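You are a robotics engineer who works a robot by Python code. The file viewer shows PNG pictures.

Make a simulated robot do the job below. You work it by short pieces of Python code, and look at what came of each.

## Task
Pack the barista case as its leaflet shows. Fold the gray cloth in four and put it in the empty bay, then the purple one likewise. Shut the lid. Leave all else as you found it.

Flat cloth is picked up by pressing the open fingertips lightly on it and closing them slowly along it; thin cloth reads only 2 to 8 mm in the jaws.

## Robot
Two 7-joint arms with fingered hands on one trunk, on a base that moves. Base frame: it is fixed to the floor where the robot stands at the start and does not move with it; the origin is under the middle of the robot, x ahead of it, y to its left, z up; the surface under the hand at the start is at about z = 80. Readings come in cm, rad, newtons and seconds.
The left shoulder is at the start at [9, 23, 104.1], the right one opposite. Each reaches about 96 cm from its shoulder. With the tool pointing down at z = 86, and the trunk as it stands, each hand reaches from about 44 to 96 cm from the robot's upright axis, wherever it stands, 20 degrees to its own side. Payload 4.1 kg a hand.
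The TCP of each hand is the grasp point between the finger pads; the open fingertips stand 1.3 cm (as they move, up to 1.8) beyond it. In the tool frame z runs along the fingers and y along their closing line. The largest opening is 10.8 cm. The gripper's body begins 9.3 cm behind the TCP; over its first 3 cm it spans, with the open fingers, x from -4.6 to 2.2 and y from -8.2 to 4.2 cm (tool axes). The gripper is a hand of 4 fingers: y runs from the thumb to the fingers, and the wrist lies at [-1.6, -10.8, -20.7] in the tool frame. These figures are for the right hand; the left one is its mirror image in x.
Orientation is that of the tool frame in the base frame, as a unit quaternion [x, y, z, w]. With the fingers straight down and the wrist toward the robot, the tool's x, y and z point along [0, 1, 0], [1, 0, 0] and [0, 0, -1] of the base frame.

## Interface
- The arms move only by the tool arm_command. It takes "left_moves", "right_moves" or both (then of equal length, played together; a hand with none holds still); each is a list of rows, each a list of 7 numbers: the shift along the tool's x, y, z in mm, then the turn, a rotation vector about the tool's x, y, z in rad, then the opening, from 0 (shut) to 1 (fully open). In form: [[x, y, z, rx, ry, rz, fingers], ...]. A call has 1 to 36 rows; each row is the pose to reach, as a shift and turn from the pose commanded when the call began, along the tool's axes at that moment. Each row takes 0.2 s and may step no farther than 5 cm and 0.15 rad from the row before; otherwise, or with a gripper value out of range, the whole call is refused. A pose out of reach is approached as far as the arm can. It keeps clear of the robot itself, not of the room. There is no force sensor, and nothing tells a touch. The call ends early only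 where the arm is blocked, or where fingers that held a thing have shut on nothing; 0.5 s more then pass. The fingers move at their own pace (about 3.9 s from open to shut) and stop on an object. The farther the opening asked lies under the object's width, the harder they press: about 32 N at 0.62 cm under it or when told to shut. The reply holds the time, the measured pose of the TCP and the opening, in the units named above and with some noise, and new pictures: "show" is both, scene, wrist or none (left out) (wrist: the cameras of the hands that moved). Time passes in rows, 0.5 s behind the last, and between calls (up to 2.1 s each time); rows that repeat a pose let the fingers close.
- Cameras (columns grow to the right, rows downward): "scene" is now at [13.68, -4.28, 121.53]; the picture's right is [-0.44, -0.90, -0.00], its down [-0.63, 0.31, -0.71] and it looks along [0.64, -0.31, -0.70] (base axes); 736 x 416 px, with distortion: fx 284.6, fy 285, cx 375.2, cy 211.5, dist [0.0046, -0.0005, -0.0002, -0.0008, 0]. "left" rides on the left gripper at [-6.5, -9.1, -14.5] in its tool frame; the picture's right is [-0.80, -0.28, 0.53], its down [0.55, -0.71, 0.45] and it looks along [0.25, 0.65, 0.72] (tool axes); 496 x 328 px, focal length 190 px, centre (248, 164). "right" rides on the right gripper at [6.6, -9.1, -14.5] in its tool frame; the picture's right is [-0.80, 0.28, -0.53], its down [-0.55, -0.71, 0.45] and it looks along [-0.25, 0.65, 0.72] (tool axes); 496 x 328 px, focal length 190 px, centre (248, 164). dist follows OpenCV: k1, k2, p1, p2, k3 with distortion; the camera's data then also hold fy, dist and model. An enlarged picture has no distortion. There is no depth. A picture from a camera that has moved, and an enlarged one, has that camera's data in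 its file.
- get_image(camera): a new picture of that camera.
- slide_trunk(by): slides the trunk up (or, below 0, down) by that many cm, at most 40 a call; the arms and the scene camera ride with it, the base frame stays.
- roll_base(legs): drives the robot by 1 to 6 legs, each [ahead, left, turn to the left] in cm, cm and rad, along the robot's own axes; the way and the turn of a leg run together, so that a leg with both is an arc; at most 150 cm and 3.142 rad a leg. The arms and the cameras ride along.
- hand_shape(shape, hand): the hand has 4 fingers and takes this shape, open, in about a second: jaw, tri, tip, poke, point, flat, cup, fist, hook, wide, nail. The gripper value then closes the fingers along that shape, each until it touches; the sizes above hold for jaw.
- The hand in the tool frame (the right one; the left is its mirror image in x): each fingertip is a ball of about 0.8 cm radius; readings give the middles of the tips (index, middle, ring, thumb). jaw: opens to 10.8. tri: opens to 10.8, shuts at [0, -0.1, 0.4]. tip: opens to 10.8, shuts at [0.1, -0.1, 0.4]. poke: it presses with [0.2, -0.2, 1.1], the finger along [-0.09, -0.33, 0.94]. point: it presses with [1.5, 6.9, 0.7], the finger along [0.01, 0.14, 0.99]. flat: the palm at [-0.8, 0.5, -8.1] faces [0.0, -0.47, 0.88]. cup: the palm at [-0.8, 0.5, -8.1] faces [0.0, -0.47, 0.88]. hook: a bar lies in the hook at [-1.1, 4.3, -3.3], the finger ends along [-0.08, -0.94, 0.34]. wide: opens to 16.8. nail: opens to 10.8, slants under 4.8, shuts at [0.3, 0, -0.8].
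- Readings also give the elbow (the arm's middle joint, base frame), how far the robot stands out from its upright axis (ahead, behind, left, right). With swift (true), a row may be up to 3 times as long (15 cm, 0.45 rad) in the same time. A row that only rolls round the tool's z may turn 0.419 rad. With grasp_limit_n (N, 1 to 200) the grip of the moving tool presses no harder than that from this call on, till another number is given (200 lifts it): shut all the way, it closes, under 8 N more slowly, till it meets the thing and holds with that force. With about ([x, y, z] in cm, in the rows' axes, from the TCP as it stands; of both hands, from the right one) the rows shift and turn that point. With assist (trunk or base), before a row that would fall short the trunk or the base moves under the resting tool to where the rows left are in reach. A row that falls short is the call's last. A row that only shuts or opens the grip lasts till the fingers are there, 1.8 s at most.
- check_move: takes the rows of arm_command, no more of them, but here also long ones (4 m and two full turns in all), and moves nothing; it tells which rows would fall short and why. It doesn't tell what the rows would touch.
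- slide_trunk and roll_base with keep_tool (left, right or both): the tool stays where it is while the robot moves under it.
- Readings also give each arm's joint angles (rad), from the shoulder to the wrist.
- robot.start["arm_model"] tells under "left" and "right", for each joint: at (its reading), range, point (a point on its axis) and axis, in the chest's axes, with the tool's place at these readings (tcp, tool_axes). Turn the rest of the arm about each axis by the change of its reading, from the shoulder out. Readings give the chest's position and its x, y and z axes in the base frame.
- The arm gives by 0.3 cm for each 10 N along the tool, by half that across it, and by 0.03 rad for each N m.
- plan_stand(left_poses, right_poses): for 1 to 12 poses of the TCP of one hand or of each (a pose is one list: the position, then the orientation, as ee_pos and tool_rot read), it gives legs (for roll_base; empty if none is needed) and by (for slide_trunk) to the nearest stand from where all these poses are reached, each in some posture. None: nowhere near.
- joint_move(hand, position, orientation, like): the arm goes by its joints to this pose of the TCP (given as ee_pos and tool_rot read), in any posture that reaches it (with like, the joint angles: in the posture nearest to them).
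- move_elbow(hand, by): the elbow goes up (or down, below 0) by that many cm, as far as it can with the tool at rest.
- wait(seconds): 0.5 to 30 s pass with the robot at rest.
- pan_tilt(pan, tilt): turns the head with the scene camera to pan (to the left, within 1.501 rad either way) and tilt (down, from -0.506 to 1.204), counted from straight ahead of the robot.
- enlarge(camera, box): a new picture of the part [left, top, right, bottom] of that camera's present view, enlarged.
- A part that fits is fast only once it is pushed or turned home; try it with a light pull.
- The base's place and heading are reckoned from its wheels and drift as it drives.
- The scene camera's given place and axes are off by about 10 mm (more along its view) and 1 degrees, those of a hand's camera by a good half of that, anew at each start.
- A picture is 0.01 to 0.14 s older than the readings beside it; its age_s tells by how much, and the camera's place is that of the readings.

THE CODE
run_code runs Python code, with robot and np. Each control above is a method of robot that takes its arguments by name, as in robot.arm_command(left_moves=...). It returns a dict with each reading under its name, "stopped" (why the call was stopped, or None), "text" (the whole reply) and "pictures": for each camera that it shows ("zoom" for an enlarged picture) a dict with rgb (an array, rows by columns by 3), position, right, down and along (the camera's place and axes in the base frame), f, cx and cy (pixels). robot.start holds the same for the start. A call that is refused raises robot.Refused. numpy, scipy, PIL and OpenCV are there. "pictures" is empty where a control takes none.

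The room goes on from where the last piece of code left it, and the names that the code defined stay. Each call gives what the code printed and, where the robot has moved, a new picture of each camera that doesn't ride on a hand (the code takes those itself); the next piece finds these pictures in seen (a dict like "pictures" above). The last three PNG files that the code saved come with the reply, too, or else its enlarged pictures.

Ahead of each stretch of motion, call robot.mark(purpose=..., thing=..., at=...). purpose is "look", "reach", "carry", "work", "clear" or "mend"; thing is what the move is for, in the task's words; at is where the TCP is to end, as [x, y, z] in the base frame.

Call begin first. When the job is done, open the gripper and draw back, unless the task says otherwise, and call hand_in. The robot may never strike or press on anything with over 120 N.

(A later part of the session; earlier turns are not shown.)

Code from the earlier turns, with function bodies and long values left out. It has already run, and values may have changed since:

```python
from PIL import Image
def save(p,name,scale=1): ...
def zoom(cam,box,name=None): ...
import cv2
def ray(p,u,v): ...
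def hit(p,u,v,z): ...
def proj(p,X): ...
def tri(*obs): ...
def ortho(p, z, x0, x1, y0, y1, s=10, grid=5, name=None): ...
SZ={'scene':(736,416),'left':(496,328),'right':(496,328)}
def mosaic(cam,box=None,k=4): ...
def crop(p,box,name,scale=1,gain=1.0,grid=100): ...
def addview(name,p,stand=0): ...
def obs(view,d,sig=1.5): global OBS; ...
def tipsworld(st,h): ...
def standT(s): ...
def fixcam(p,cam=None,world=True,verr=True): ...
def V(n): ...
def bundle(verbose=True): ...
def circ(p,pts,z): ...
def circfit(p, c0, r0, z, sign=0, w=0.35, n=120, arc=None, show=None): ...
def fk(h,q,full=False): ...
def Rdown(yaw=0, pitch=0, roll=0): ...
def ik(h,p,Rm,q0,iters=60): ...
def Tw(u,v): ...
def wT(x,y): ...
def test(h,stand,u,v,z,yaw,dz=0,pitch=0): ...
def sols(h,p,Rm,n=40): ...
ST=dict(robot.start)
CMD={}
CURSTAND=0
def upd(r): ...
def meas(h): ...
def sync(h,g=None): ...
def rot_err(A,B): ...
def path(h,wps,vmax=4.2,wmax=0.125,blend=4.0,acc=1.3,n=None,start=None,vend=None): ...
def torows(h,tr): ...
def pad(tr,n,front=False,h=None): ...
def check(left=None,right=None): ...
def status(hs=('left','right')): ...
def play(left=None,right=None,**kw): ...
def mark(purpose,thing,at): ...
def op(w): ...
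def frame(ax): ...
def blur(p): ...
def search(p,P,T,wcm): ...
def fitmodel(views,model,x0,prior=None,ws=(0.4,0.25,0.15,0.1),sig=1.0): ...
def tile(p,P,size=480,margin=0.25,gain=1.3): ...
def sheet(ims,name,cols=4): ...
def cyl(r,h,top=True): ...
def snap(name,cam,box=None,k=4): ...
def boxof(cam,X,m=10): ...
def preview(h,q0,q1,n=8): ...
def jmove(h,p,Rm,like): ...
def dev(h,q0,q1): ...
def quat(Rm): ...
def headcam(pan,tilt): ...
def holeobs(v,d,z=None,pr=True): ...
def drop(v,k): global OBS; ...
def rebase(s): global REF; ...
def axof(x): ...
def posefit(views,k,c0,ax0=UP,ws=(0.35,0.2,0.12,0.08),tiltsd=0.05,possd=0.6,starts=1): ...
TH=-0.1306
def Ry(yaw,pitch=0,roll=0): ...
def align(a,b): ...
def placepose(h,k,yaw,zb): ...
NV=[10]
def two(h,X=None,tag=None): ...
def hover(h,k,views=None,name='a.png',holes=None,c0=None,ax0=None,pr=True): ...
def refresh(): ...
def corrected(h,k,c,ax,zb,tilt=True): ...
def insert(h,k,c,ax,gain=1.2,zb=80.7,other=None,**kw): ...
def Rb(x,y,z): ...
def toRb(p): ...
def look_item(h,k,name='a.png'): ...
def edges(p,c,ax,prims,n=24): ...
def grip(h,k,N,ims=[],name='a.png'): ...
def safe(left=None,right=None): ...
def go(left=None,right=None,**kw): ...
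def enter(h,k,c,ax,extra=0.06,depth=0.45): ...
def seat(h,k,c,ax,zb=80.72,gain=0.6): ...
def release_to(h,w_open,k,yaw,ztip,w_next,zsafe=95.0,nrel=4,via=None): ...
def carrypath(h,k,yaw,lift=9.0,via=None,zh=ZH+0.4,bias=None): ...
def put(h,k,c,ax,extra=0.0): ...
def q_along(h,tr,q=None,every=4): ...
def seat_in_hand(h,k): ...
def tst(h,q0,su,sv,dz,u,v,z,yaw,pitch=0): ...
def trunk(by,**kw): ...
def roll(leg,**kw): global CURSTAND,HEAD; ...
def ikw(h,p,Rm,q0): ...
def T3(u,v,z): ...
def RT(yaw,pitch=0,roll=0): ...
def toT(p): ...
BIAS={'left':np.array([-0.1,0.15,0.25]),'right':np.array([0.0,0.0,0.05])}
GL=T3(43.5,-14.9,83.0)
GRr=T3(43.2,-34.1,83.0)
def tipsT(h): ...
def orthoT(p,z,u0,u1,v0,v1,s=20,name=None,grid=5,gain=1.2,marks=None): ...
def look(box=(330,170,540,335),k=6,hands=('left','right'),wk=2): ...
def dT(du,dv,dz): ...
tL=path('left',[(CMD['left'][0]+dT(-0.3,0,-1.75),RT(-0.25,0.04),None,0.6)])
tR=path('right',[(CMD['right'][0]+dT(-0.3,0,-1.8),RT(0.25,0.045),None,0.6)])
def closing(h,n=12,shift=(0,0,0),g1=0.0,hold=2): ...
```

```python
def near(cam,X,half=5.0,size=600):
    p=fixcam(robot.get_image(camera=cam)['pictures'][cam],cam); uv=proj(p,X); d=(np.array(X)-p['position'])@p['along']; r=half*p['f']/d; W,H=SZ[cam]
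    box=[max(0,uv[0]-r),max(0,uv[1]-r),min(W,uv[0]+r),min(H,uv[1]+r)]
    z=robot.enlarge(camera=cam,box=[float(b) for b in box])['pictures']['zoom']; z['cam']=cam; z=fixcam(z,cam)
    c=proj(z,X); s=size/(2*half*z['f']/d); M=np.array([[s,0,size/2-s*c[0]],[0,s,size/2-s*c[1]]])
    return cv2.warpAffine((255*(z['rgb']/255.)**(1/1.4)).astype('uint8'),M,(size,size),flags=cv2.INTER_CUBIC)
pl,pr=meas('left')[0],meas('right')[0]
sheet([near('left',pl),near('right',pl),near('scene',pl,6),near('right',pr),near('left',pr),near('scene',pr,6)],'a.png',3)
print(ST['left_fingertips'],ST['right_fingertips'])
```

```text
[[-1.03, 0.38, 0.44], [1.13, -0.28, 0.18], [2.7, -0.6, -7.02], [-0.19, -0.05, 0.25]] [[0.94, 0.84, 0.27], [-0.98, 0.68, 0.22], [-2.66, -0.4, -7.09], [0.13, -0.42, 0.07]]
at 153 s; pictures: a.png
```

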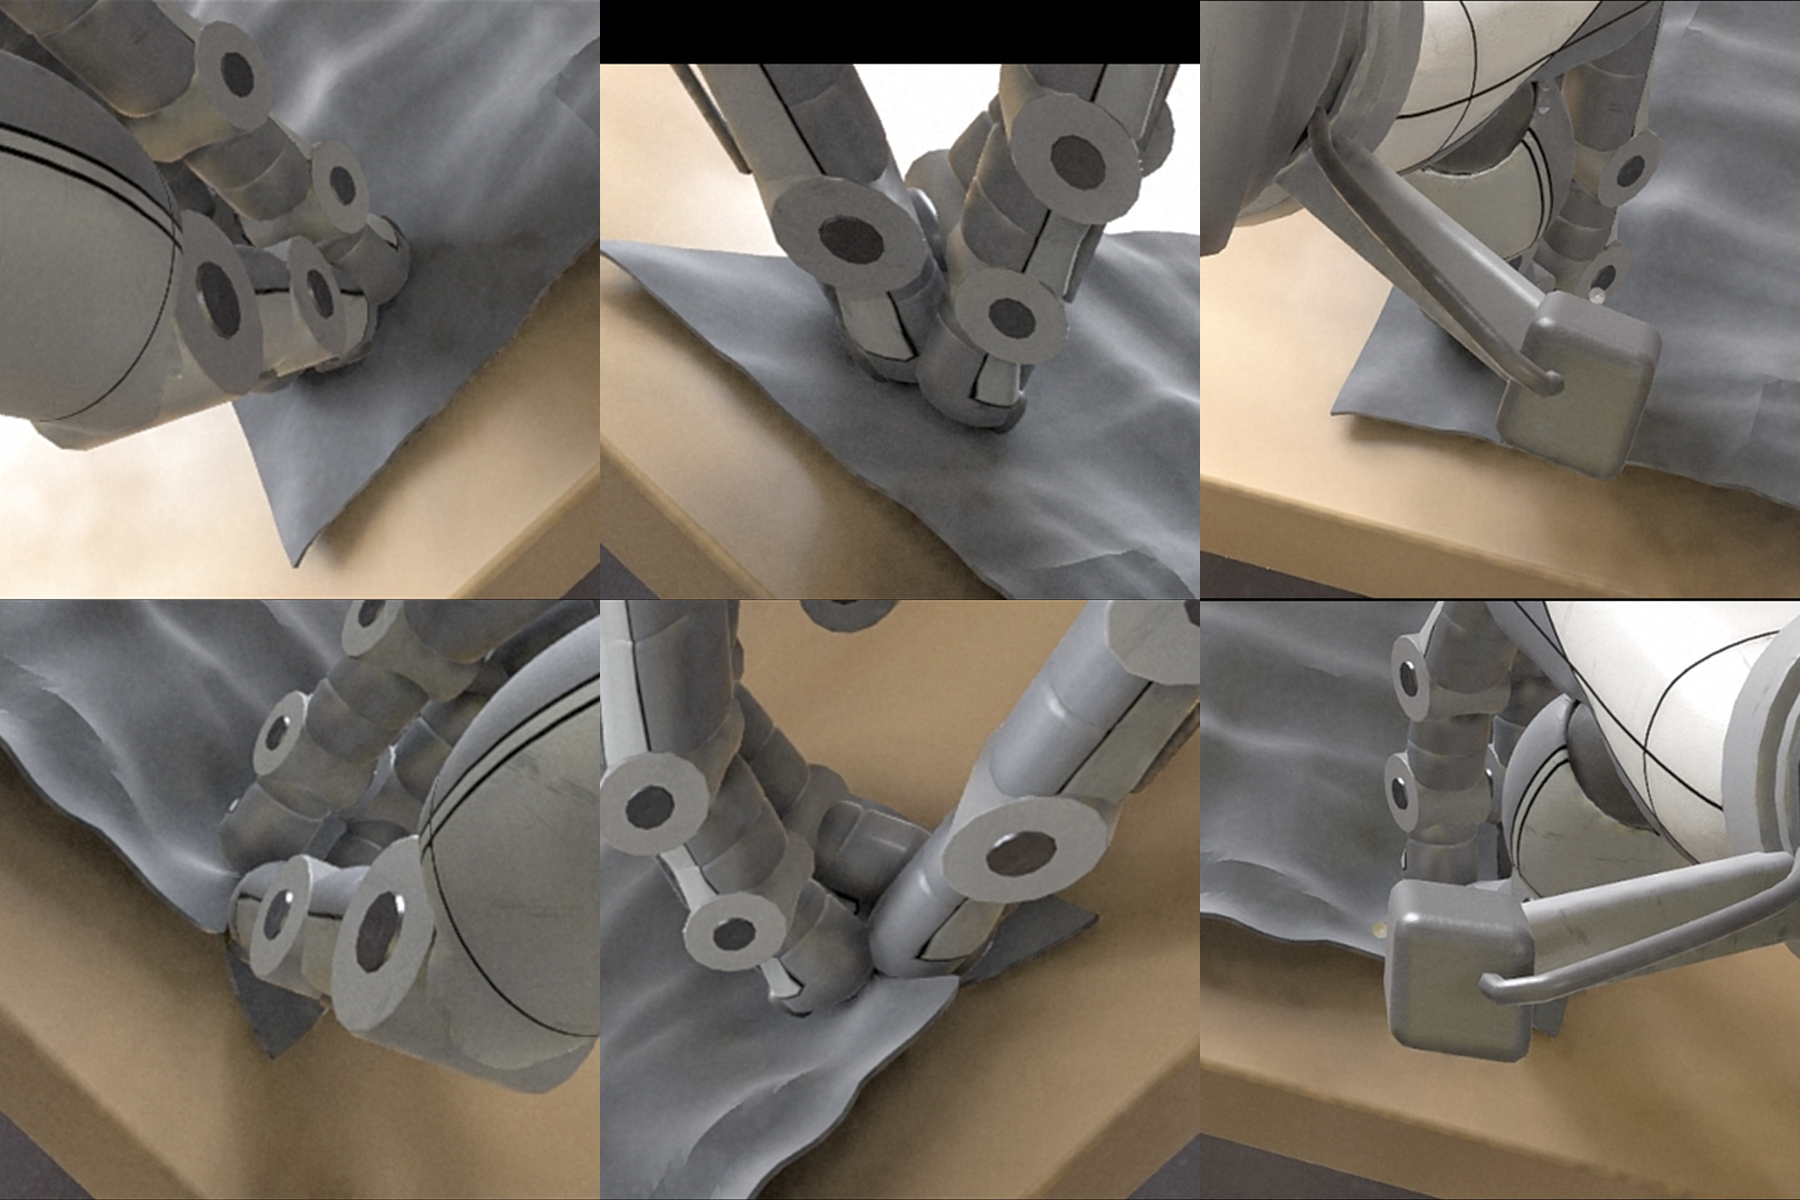

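```python
tL=path('left',[(CMD['left'][0]+dT(0.8,0,3.0),None,None,1.0)]); tR=path('right',[(CMD['right'][0]+dT(0.8,0,3.0),None,None,1.0)])
mark('work','gray cloth',tR[-1][0]); play(left=tL,right=tR)
def pinches(name='a.png',half=6):
    pl,pr=meas('left')[0],meas('right')[0]
    sheet([near('left',pl,half),near('right',pl,half),near('scene',pl,half+2),near('right',pr,half),near('left',pr,half),near('scene',pr,half+2)],name,3)
    print(ST['left_fingertips'],ST['right_fingertips'])
pinches()
```

```text
left [ 41.97 -20.58  84.15] dp [-0.11  0.11  0.2 ] dr [-0.001  -0.0001  0.0008] w 0.0 q [ 1.32  0.99 -1.38  2.17 -2.37  1.21 -1.75] elb [33.8, 17.1, 114.4]
right [ 39.18 -39.54  84.14] dp [-0.   -0.    0.04] dr [ 0.0027  0.0055 -0.0005] w 0.59 q [ 1.22  0.97 -1.61  2.4   0.43 -1.32  1.69] elb [21.0, -75.5, 110.3]
[[-1.03, 0.71, 0.55], [1.06, -0.13, 0.21], [2.7, -0.68, -6.22], [-0.17, -0.17, 0.27]] [[0.94, 0.84, 0.27], [-0.98, 0.68, 0.22], [-2.66, -0.4, -7.09], [0.13, -0.42, 0.07]]
at 155 s; pictures: scene, a.png
```

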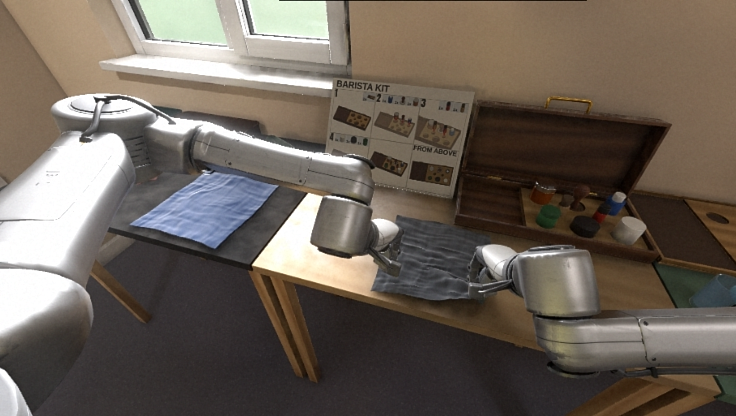

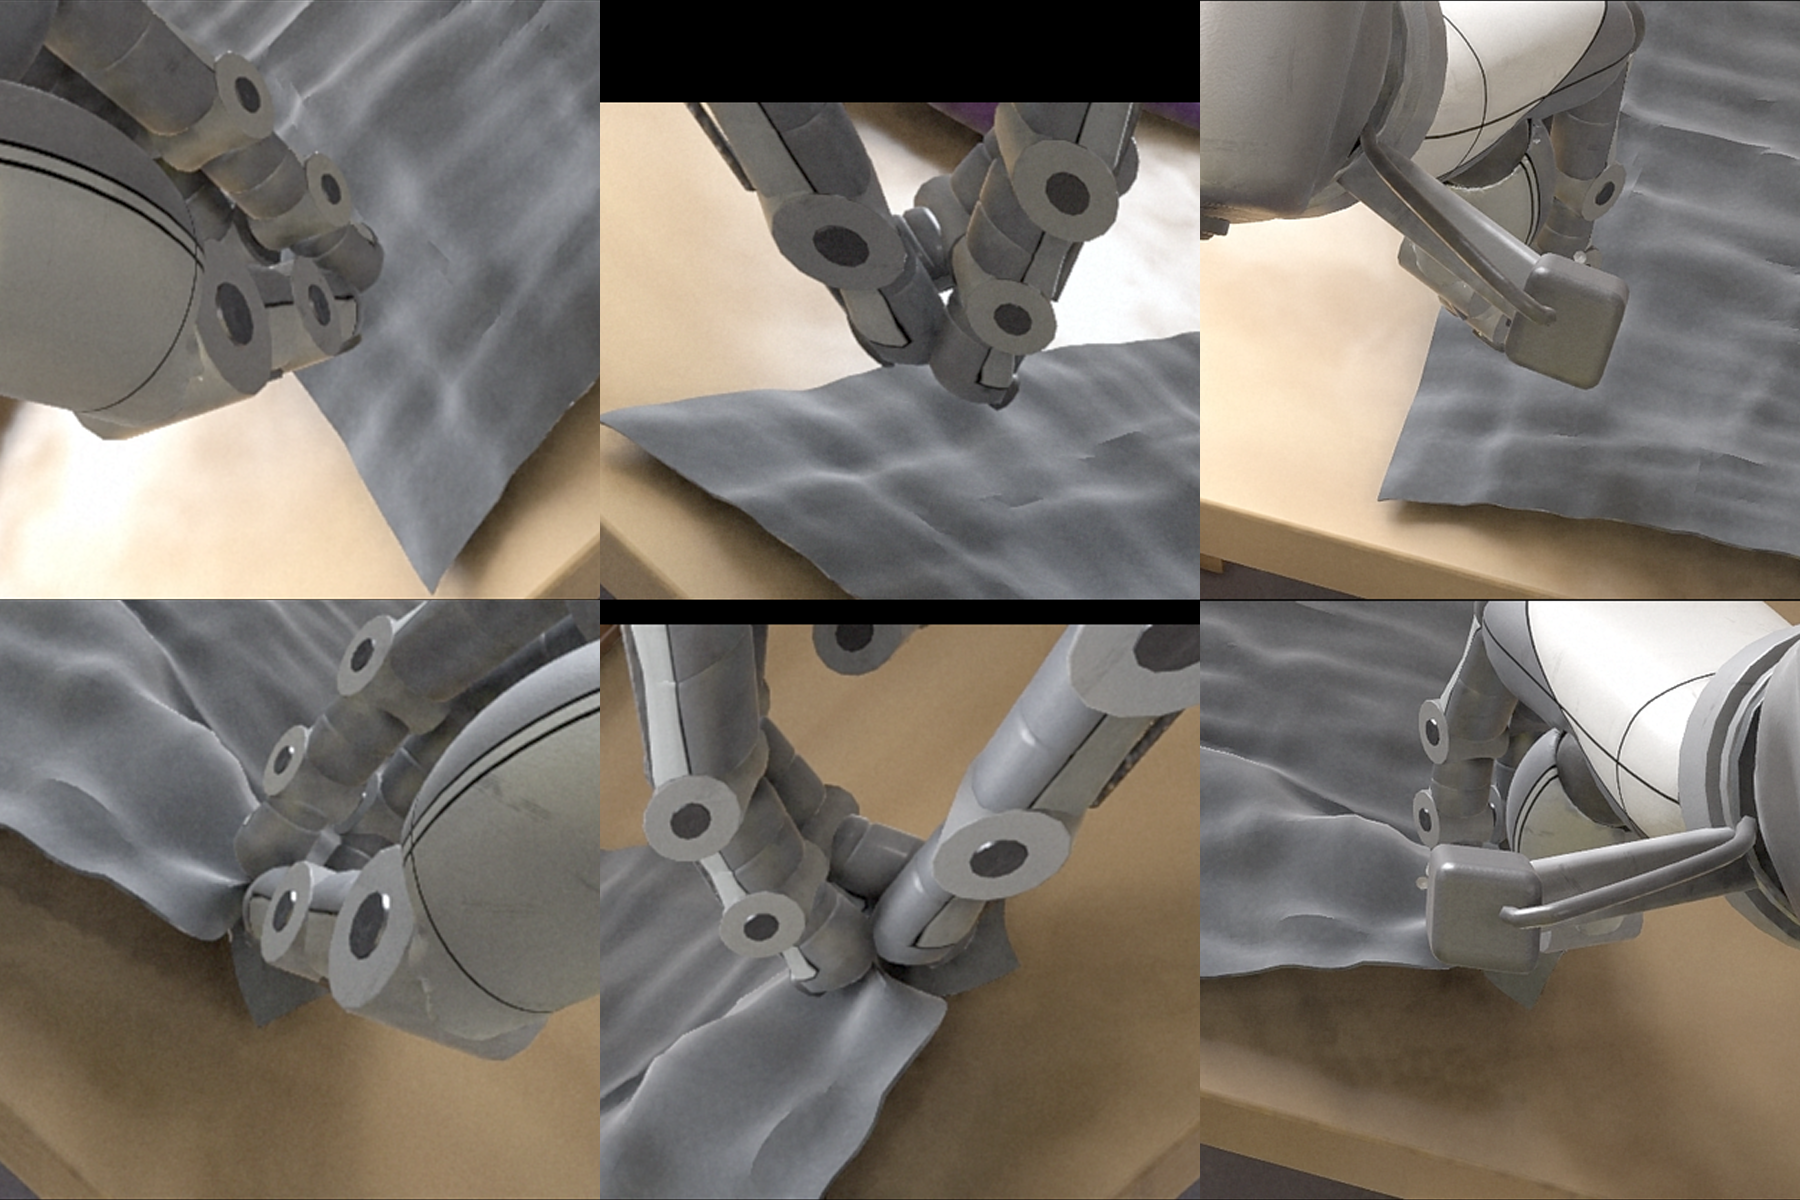

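```python
o=look(hands=('left','right'),wk=3)
sheet([orthoT(o['s'],80.25,36,68,-42,-6,20),orthoT(o['l'],80.25,36,68,-42,-6,20),orthoT(o['r'],80.25,36,68,-42,-6,20)],'c.png',3)
```

```text
views 50
at 155 s; pictures: a.png
```

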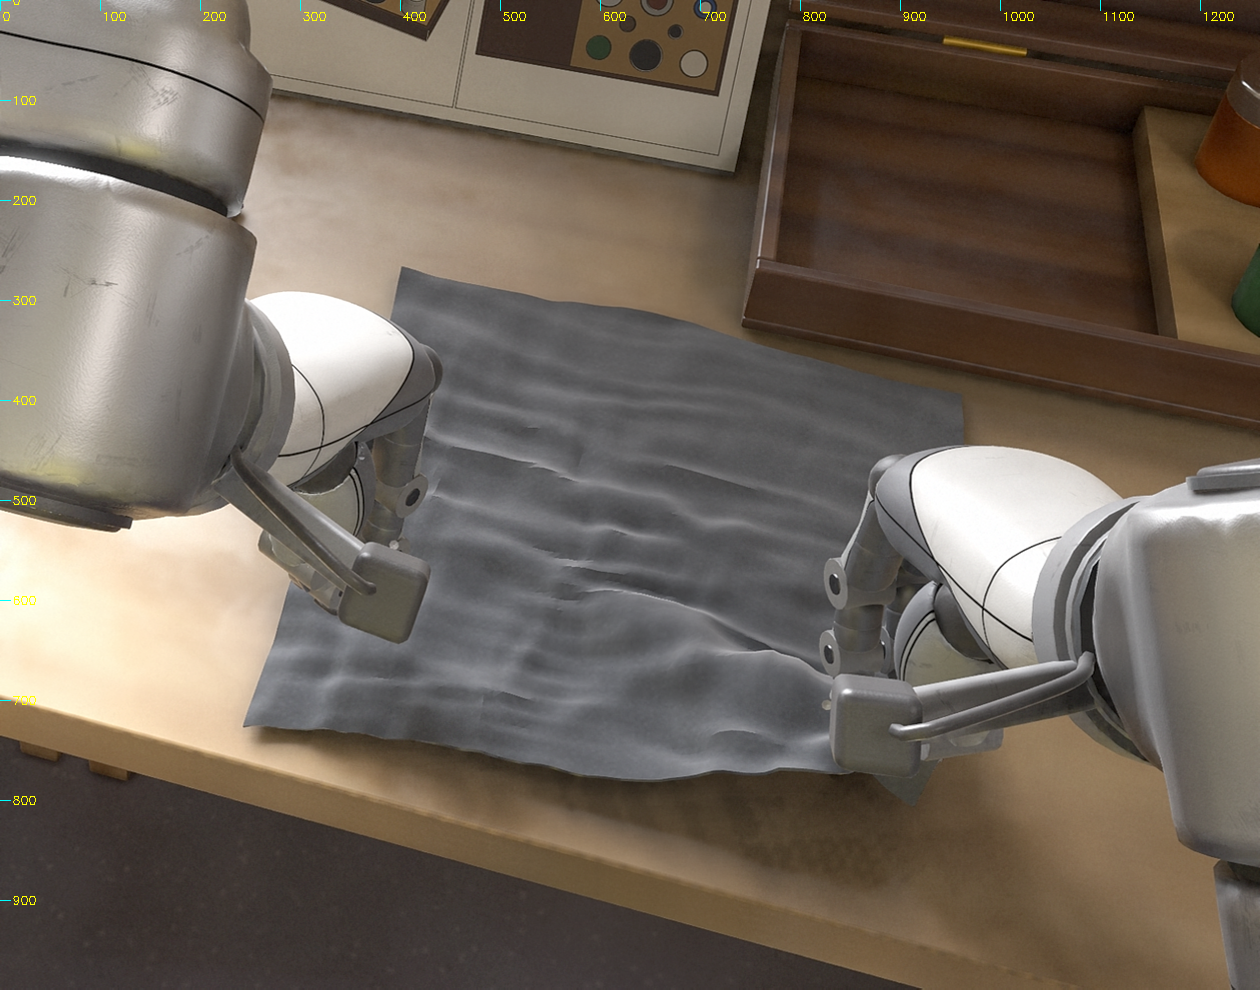

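```python
print(toT(hit(o['s'],243,727,80.4)),toT(hit(o['s'],290,580,80.3)))
mark('mend','gray cloth',T3(44.2,-15.6,81.2))
tL=path('left',[(T3(44.2,-15.6,83.2)-BIAS['left'],RT(-0.25,-0.012),op(5.0))],n=9)
tL+=path('left',[(T3(44.2,-15.6,81.15)-[-0.1,0.1,0.2],None,None,0.6)],start=tL[-1])
play(left=tL); print(tipsT('left')); pinches()
```

```text
[ 39.78252906 -12.91582383  80.4       ] [ 46.58575297 -12.69138873  80.3       ]
left [ 41.82 -21.28  81.35] dp [-0.07  0.04  0.4 ] dr [-0.0001 -0.0033 -0.002 ] w 4.75 q [ 1.3   0.94 -1.41  2.11 -2.37  1.2  -1.77] elb [34.4, 15.9, 112.7]
[[ 47.12 -17.28  80.9 ]
 [ 47.58 -15.4   80.9 ]
 [ 41.11 -14.5   81.06]]
[[-0.86, 3.2, 0.42], [1.08, 3.18, 0.42], [2.73, -0.77, -6.0], [0.34, -3.31, 0.32]] [[0.94, 0.84, 0.27], [-0.98, 0.68, 0.22], [-2.66, -0.4, -7.09], [0.13, -0.42, 0.07]]
at 158 s; pictures: scene, a.png
```

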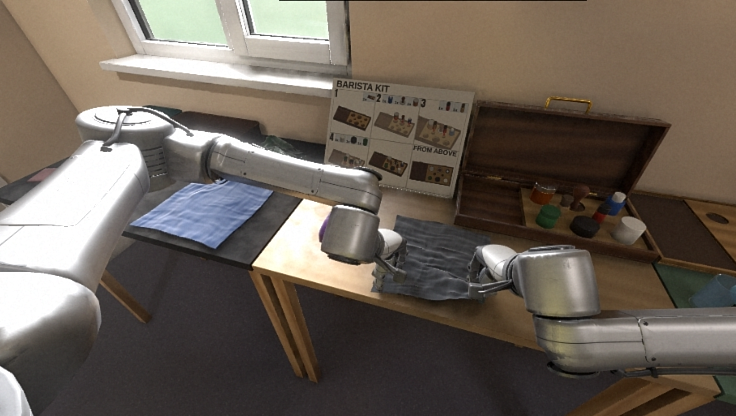

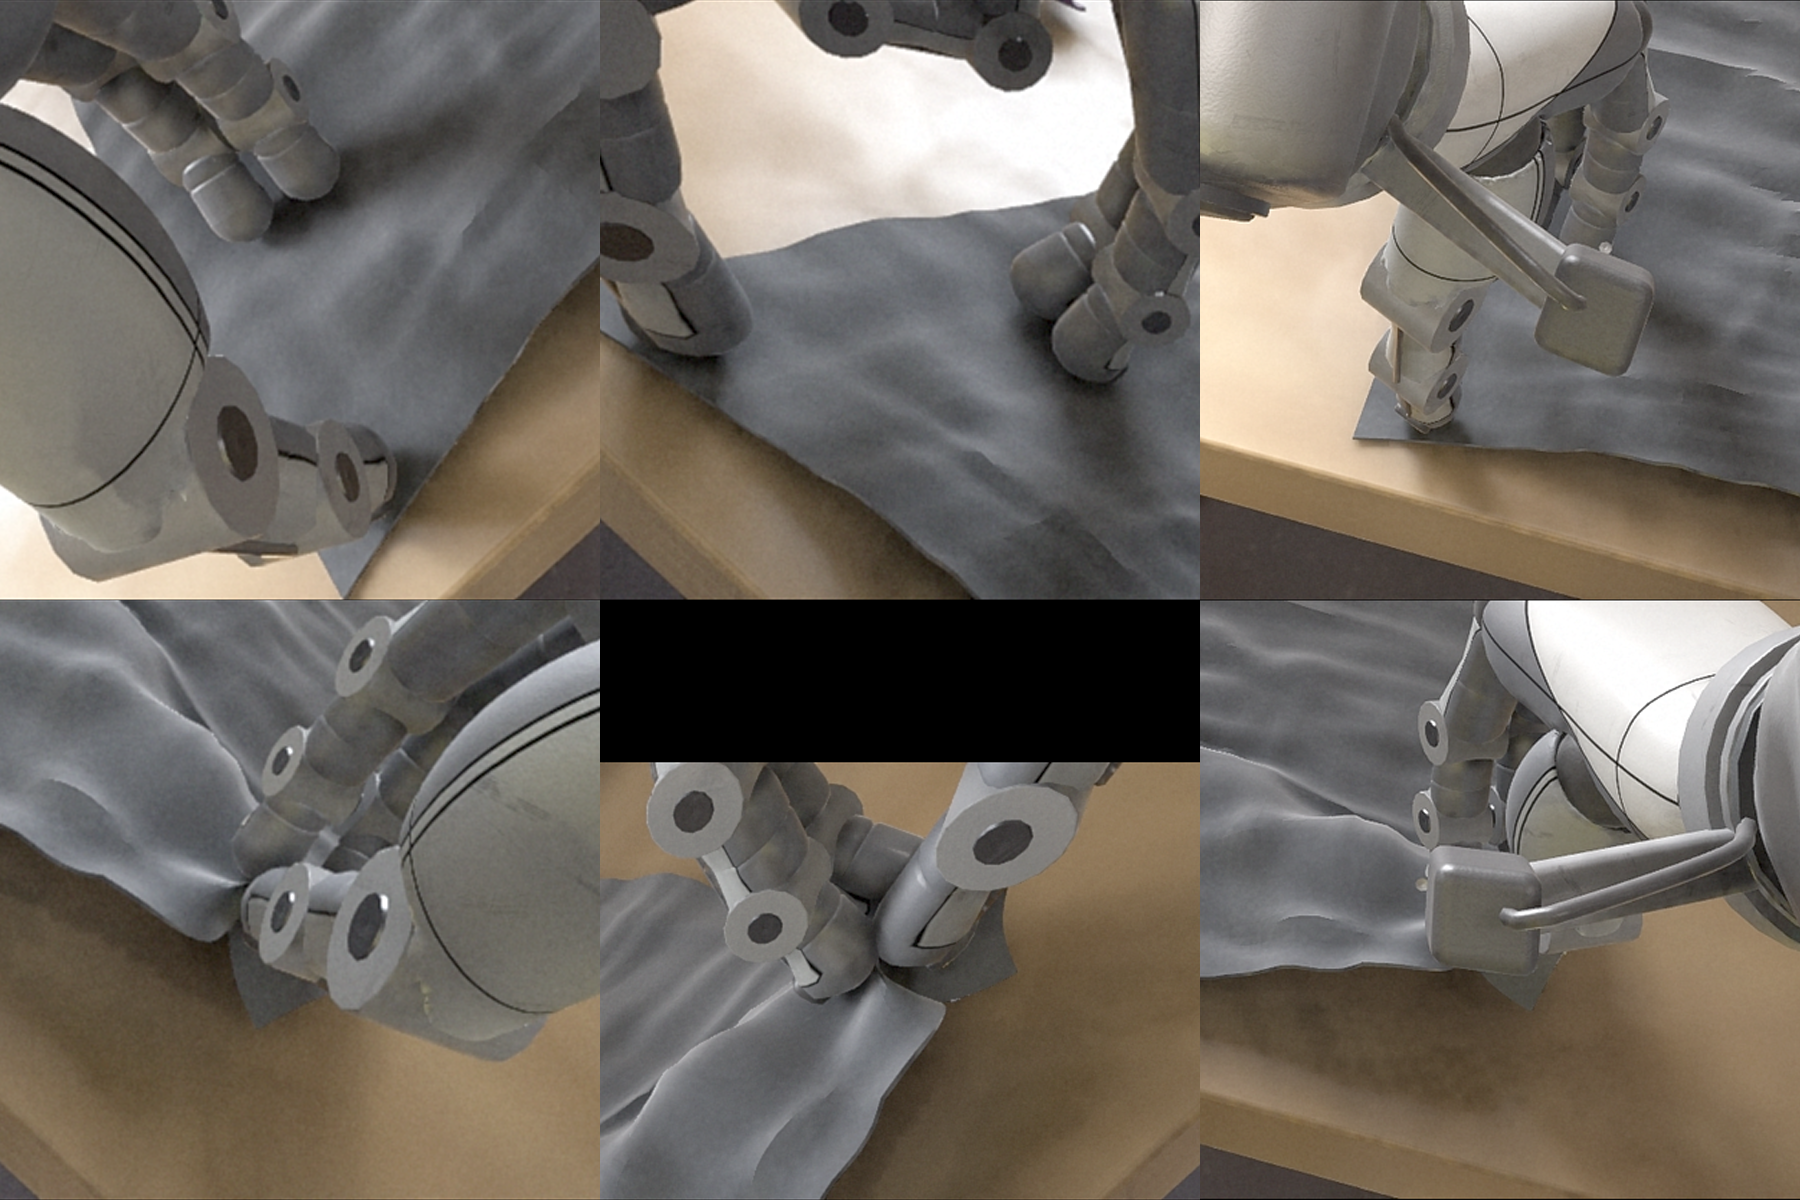

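```python
mark('mend','gray cloth',CMD['left'][0])
play(left=closing('left',n=9,g1=op(2.2),shift=dT(0,0,-0.08),hold=0)); print(tipsT('left')); pinches()
```

```text
left [ 41.81 -21.22  81.28] dp [-0.08  0.1   0.41] dr [-0.0012 -0.0017 -0.002 ] w 2.08 q [ 1.29  0.94 -1.41  2.11 -2.36  1.2  -1.77] elb [34.3, 15.9, 112.7]
[[ 45.64 -16.87  80.87]
 [ 46.17 -15.09  80.9 ]
 [ 42.52 -15.05  80.94]]
[[-0.88, 1.7, 0.39], [0.98, 1.77, 0.36], [2.73, -0.77, -6.0], [0.1, -1.78, 0.36]] [[0.94, 0.84, 0.27], [-0.98, 0.68, 0.22], [-2.66, -0.4, -7.09], [0.13, -0.42, 0.07]]
at 161 s; pictures: scene, a.png
```

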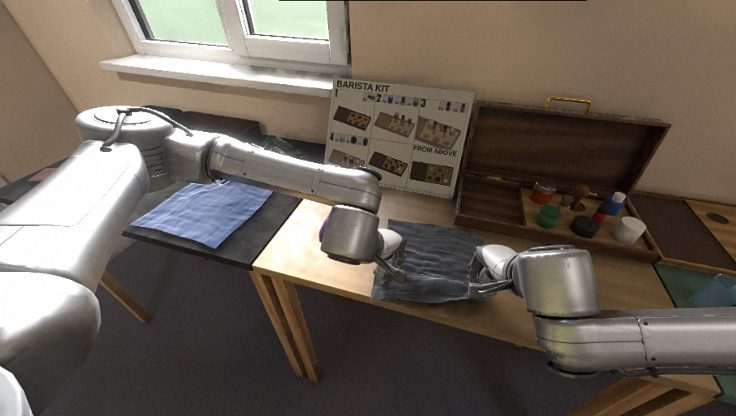

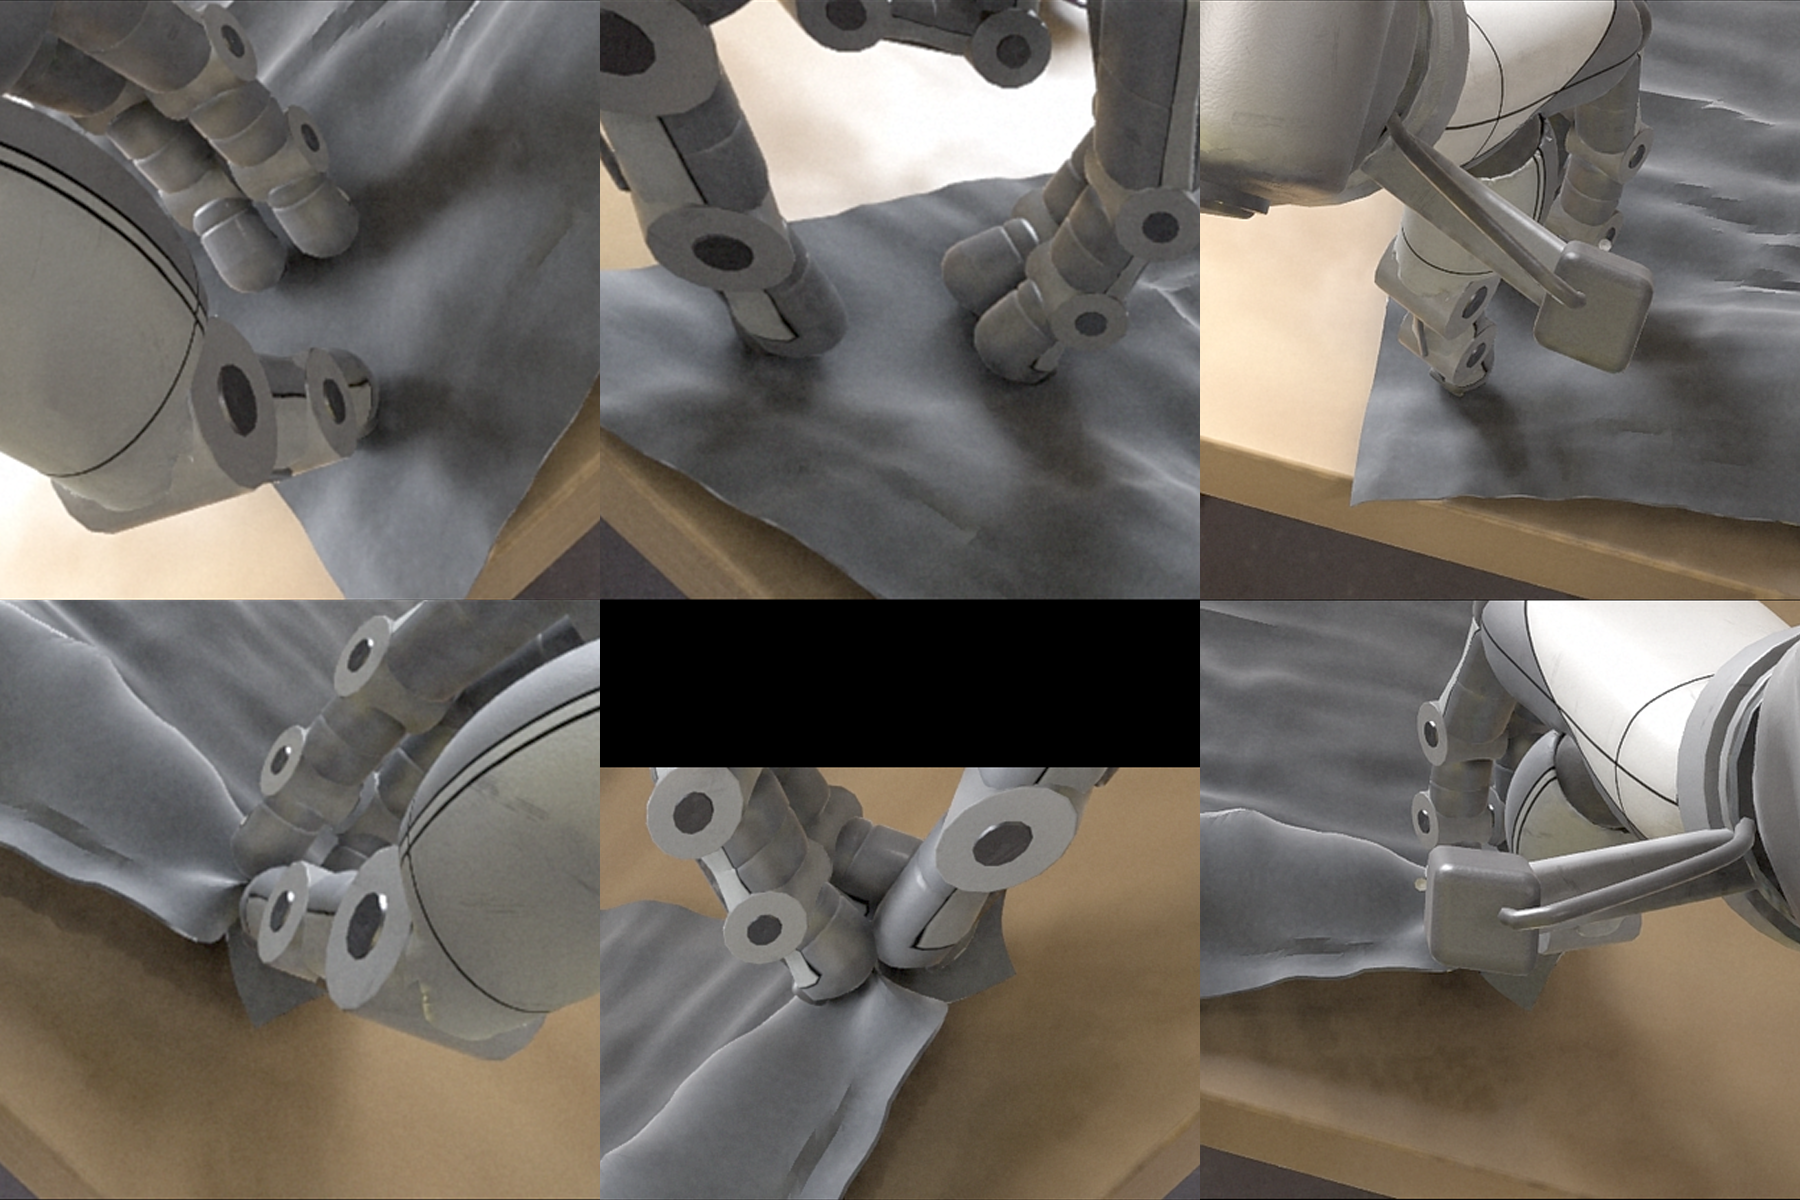

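```python
o=look(hands=('left','right'),wk=2)
sheet([orthoT(o['s'],80.1,34,68,-40,-8,19),orthoT(o['l'],80.1,34,68,-40,-8,19),orthoT(o['r'],80.1,34,68,-40,-8,19)],'c.png',3)
def tipped(F,w,yaw,pitch,side=+1):
    """TCP pose that keeps the finger tips' middle (side=+1) or the thumb (side=-1) at F"""
    Rm=RT(yaw,pitch); return np.array(F)-Rm@np.array([0,side*(w/2+0.8),0.37]),Rm
for pit in (0.5,0.6):
    p1,R1_=tipped(T3(40.8,-15.2,82),4.0,-0.25,pit); p2,_=tipped(T3(39.2,-15.2,80.8),0,-0.25,pit)
    tr=path('left',[(CMD['left'][0]+[0,0,2],None,None),(p1,R1_,None),(p2,None,None)]); q_along('left',tr,every=99)
    try: safe(left=tr); print('ok')
    except Exception as e: print(e)
```

```text
views 51
    [47. 10. 81.] [-0.1   0.33 -0.2   2.44 -2.82  1.11 -2.96] 3.2 [  6.  36. -37.]
left hand would fall short: row 5, 6, 7, 8 (row 5: joint 5 at its end (1 is at the shoulder); short by 0.5 cm and 0.035 rad; another posture of the arm reaches the last pose; with assist the robot looks for a place from which the rows are in reach)
left fingertips at the last pose, as now bent (base frame): [[37.1, -21.2, 81.4], [38.1, -19.5, 81.5], [33.6, -15.9, 85.8], [34.6, -19.1, 79.8]]
    [47. 10. 81.] [-0.17  0.34 -0.21  2.42 -2.82  0.92 -2.96] 3.8 [  3.  36. -36.]
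left hand would fall short: row 6, 7, 8, 9 (row 6: joint 5 at its end (1 is at the shoulder); short by 1.5 cm and 0.14 rad; another posture of the arm reaches the last pose; with assist the robot looks for a place from which the rows are in reach)
left fingertips at the last pose, as now bent (base frame): [[37.1, -21.2, 81.4], [38.0, -19.5, 81.6], [33.2, -15.8, 85.4], [34.7, -19.1, 79.5]]
at 161 s; pictures: scene, a.png, b.png, c.png
```

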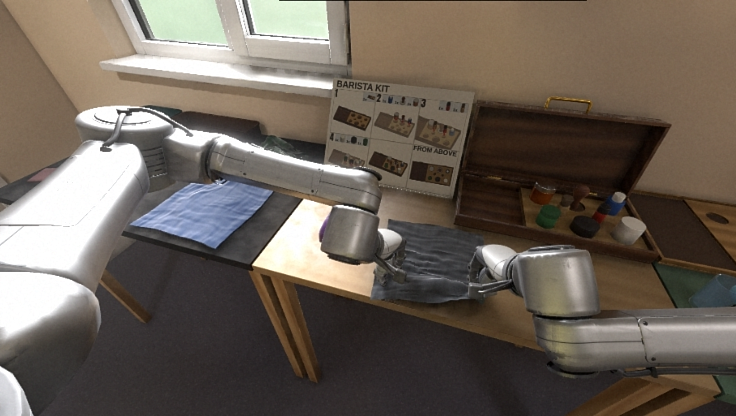

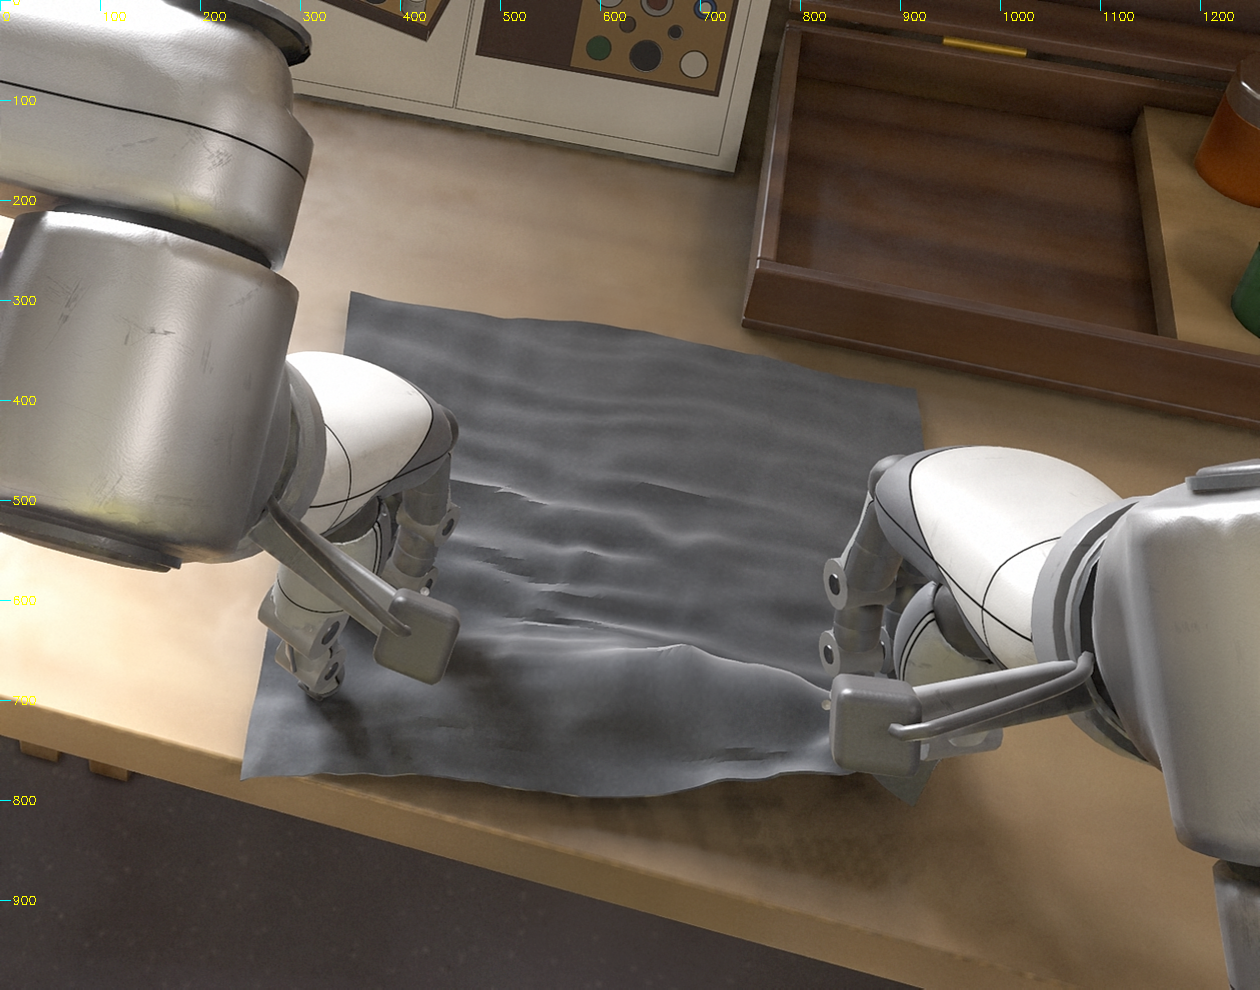

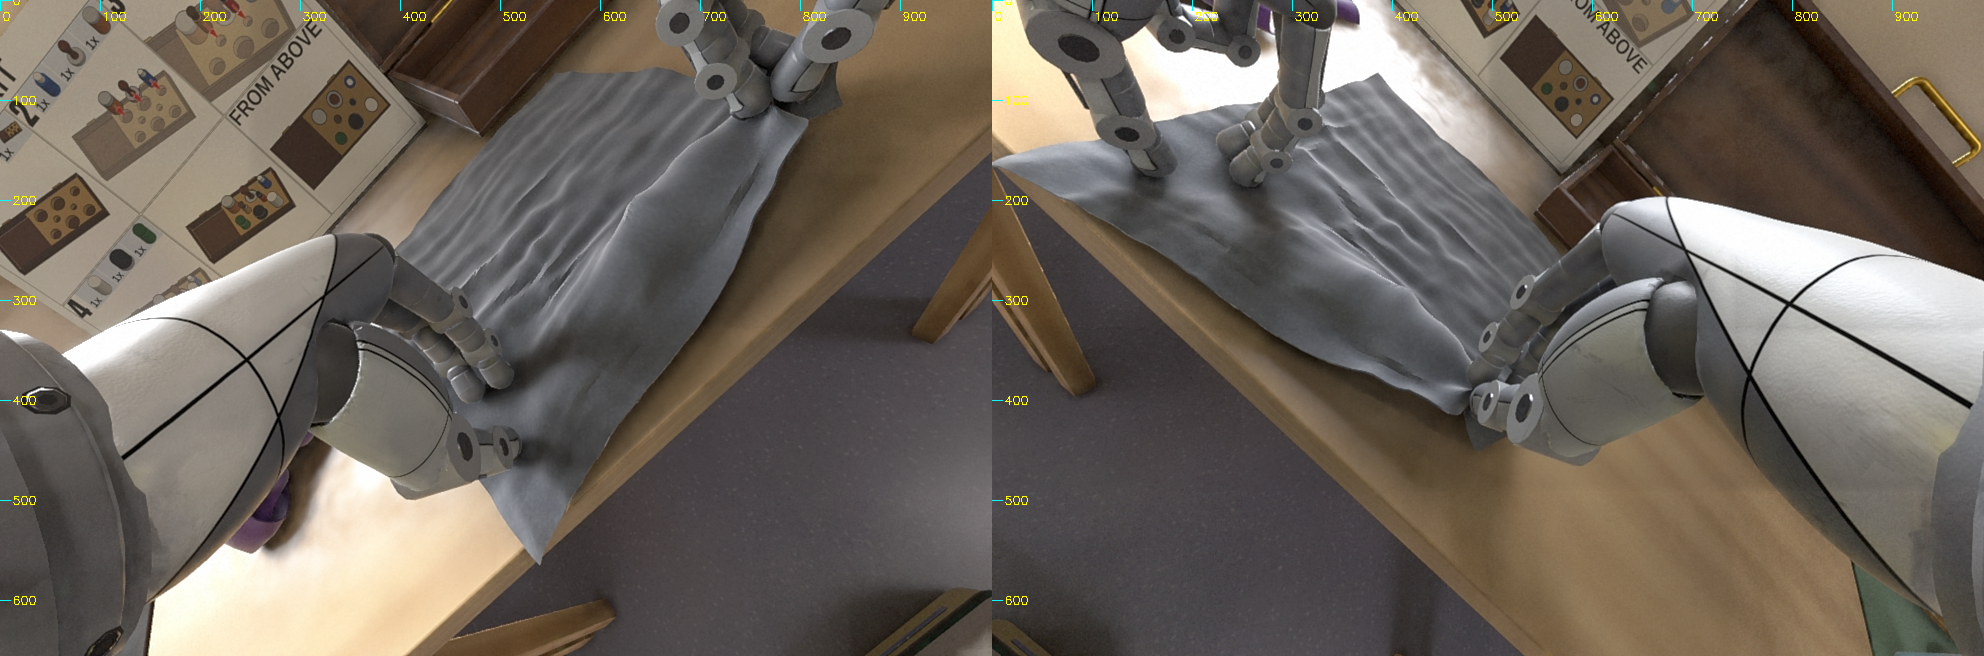

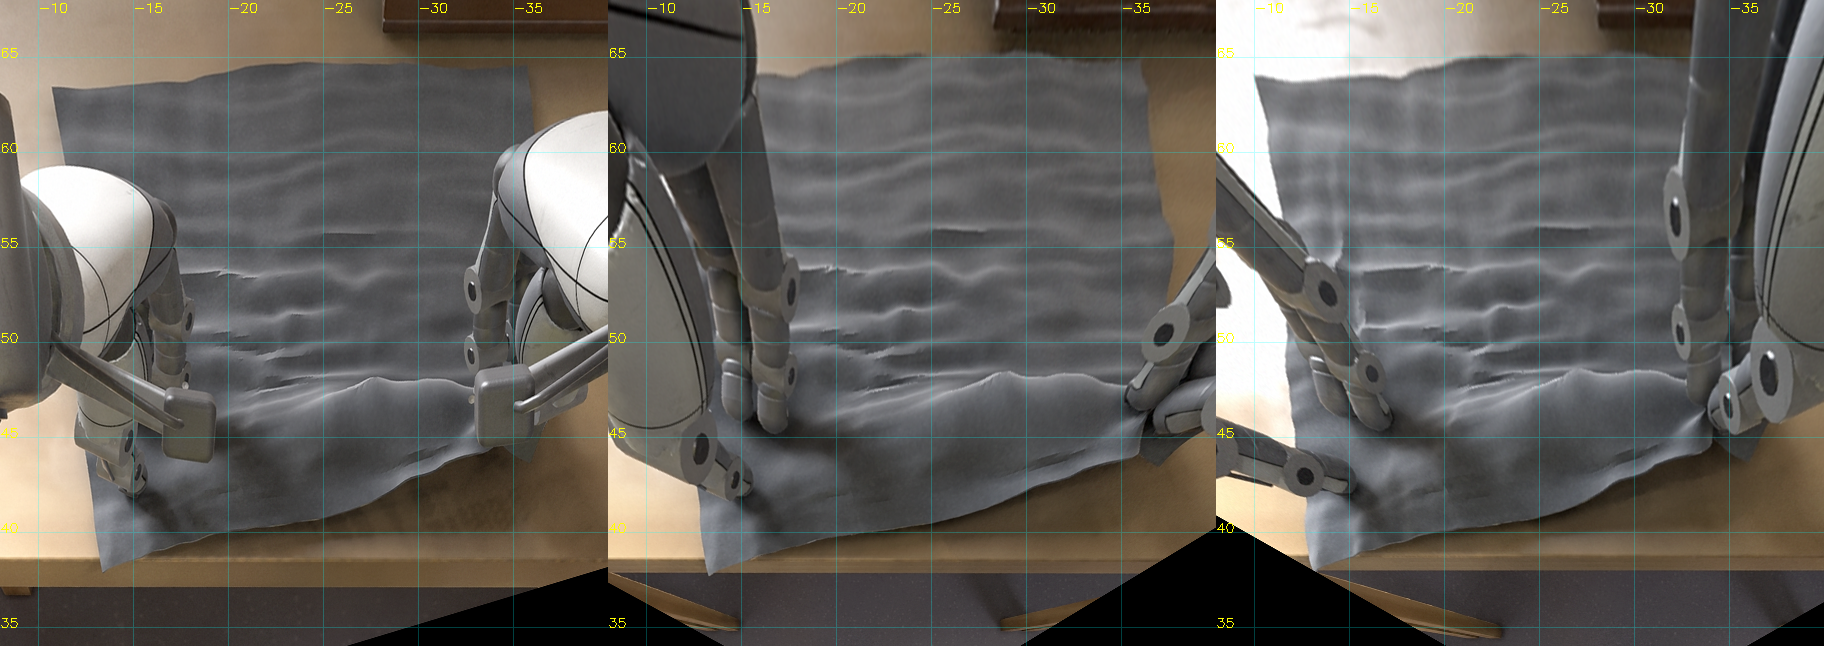

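```python
for yaw in (-0.25,-0.5,-0.75):
  for pit in (0.3,0.4,0.5,0.6):
    p1,R1_=tipped(T3(40.8,-15.6,82),4.0,yaw,pit); p2,_=tipped(T3(39.2,-15.4,80.8),0,yaw,pit)
    tr=path('left',[(CMD['left'][0]+[0,0,2],None,None),(p1,R1_,None),(p2,None,None)])
    try: safe(left=tr); print(yaw,pit,'ok',end='')
    except Exception as e: print(yaw,pit,str(e)[28:130],end='')
    q_along('left',tr,every=99)
```

```text
-0.25 0.3 row 7 (row 7: joint 4, 5 at its end (1 is at the shoulder); short by 0.5 cm and 0.017 rad; another pos    [47. 10. 81.] [ 1.88  0.49 -2.24  2.43 -2.82  1.43 -0.6 ] 1.1 [46. 25. 13.]
-0.25 0.4 row 6, 7, 8 (row 6: joint 5 at its end (1 is at the shoulder); short by 0.9 cm and 0.052 rad; another     [47. 10. 81.] [-0.02  0.31 -0.2   2.44 -2.82  1.28 -2.96] 2.9 [  9.  35. -37.]
-0.25 0.5 row 5, 6, 7, 8 (row 5: joint 5 at its end (1 is at the shoulder); short by 0.4 cm and 0.035 rad; anoth    [47. 10. 81.] [-0.1   0.32 -0.21  2.44 -2.82  1.11 -2.96] 3.3 [  6.  36. -37.]
-0.25 0.6 row 6, 7, 8, 9 (row 6: joint 5 at its end (1 is at the shoulder); short by 1.4 cm and 0.14 rad; anothe    [47. 10. 81.] [-0.17  0.33 -0.21  2.42 -2.82  0.93 -2.96] 3.8 [  3.  36. -36.]
-0.5 0.3 ok    [47. 10. 81.] [ 0.89  1.06 -1.17  2.43 -2.82  1.11 -1.91] 0.0 [32. 52. -9.]
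-0.5 0.4 ok    [47. 10. 81.] [ 0.38  0.91 -0.67  2.42 -2.82  1.07 -2.36] 0.0 [ 22.  52. -22.]
-0.5 0.5 ok    [47. 10. 81.] [ 0.12  0.75 -0.44  2.4  -2.82  0.95 -2.65] 0.0 [ 14.  49. -28.]
-0.5 0.6 ok    [47. 10. 81.] [-0.01  0.66 -0.36  2.38 -2.82  0.8  -2.8 ] 0.0 [  9.  47. -31.]
-0.75 0.3 ok    [47. 10. 81.] [ 1.09  1.17 -1.4   2.35 -2.77  0.73 -1.97] 0.0 [33. 53. -2.]
-0.75 0.4 ok    [47. 10. 81.] [ 0.82  1.18 -1.16  2.36 -2.82  0.69 -2.09] 0.0 [29. 55. -8.]
-0.75 0.5 ok    [47. 10. 81.] [ 0.54  1.14 -0.9   2.34 -2.82  0.61 -2.27] 0.0 [ 24.  56. -13.]
-0.75 0.6 ok    [47. 10. 81.] [ 0.33  1.07 -0.72  2.31 -2.82  0.5  -2.42] 0.0 [ 19.  56. -18.]
at 161 s; pictures: scene
```

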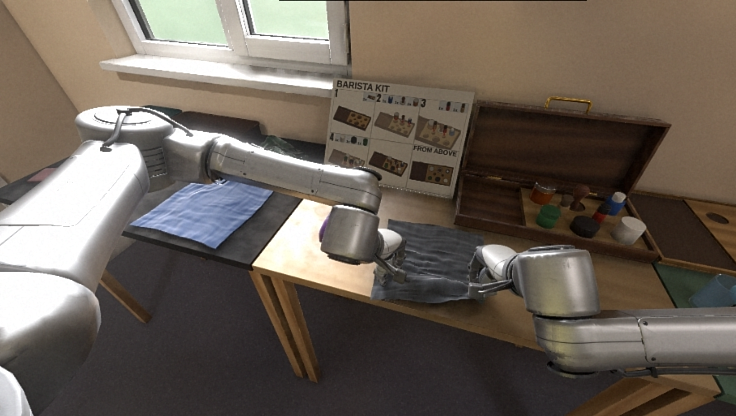

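```python
p,Rm,g=CMD['left']
p1,R1_=tipped(T3(39.3,-15.2,81.6),4.2,-0.7,0.5)
tL=path('left',[(p+dT(-1.5,0,0),None,None,0.5)])
tL+=path('left',[(tL[-1][0]+[0,0,2.2],None,None,1.5),(p1+dT(-0.6,0.5,3.0),R1_,op(4.2)),(p1,None,None,1.2)],start=tL[-1],blend=1.5)
mark('mend','gray cloth',p1); go(left=tL); print(tipsT('left'))
o=look(hands=('left','right'),wk=2); pinches('c.png')
```

```text
left [ 35.03 -18.07  80.78] dp [-0.12  0.11  0.25] dr [0.0022 0.0027 0.0031] w 3.99 q [ 0.43  1.15 -0.81  2.41 -2.86  0.66 -2.26] elb [16.5, 29.9, 99.1]
[[ 38.64 -15.75  81.76]
 [ 39.71 -14.43  81.8 ]
 [ 35.46 -11.69  79.13]]
views 52
[[-0.84, 2.86, 0.44], [0.86, 2.86, 0.39], [2.73, -0.77, -6.0], [0.23, -2.82, 0.35]] [[0.94, 0.84, 0.27], [-0.98, 0.68, 0.22], [-2.66, -0.4, -7.09], [0.13, -0.42, 0.07]]
at 165 s; pictures: scene, a.png, b.png, c.png
```

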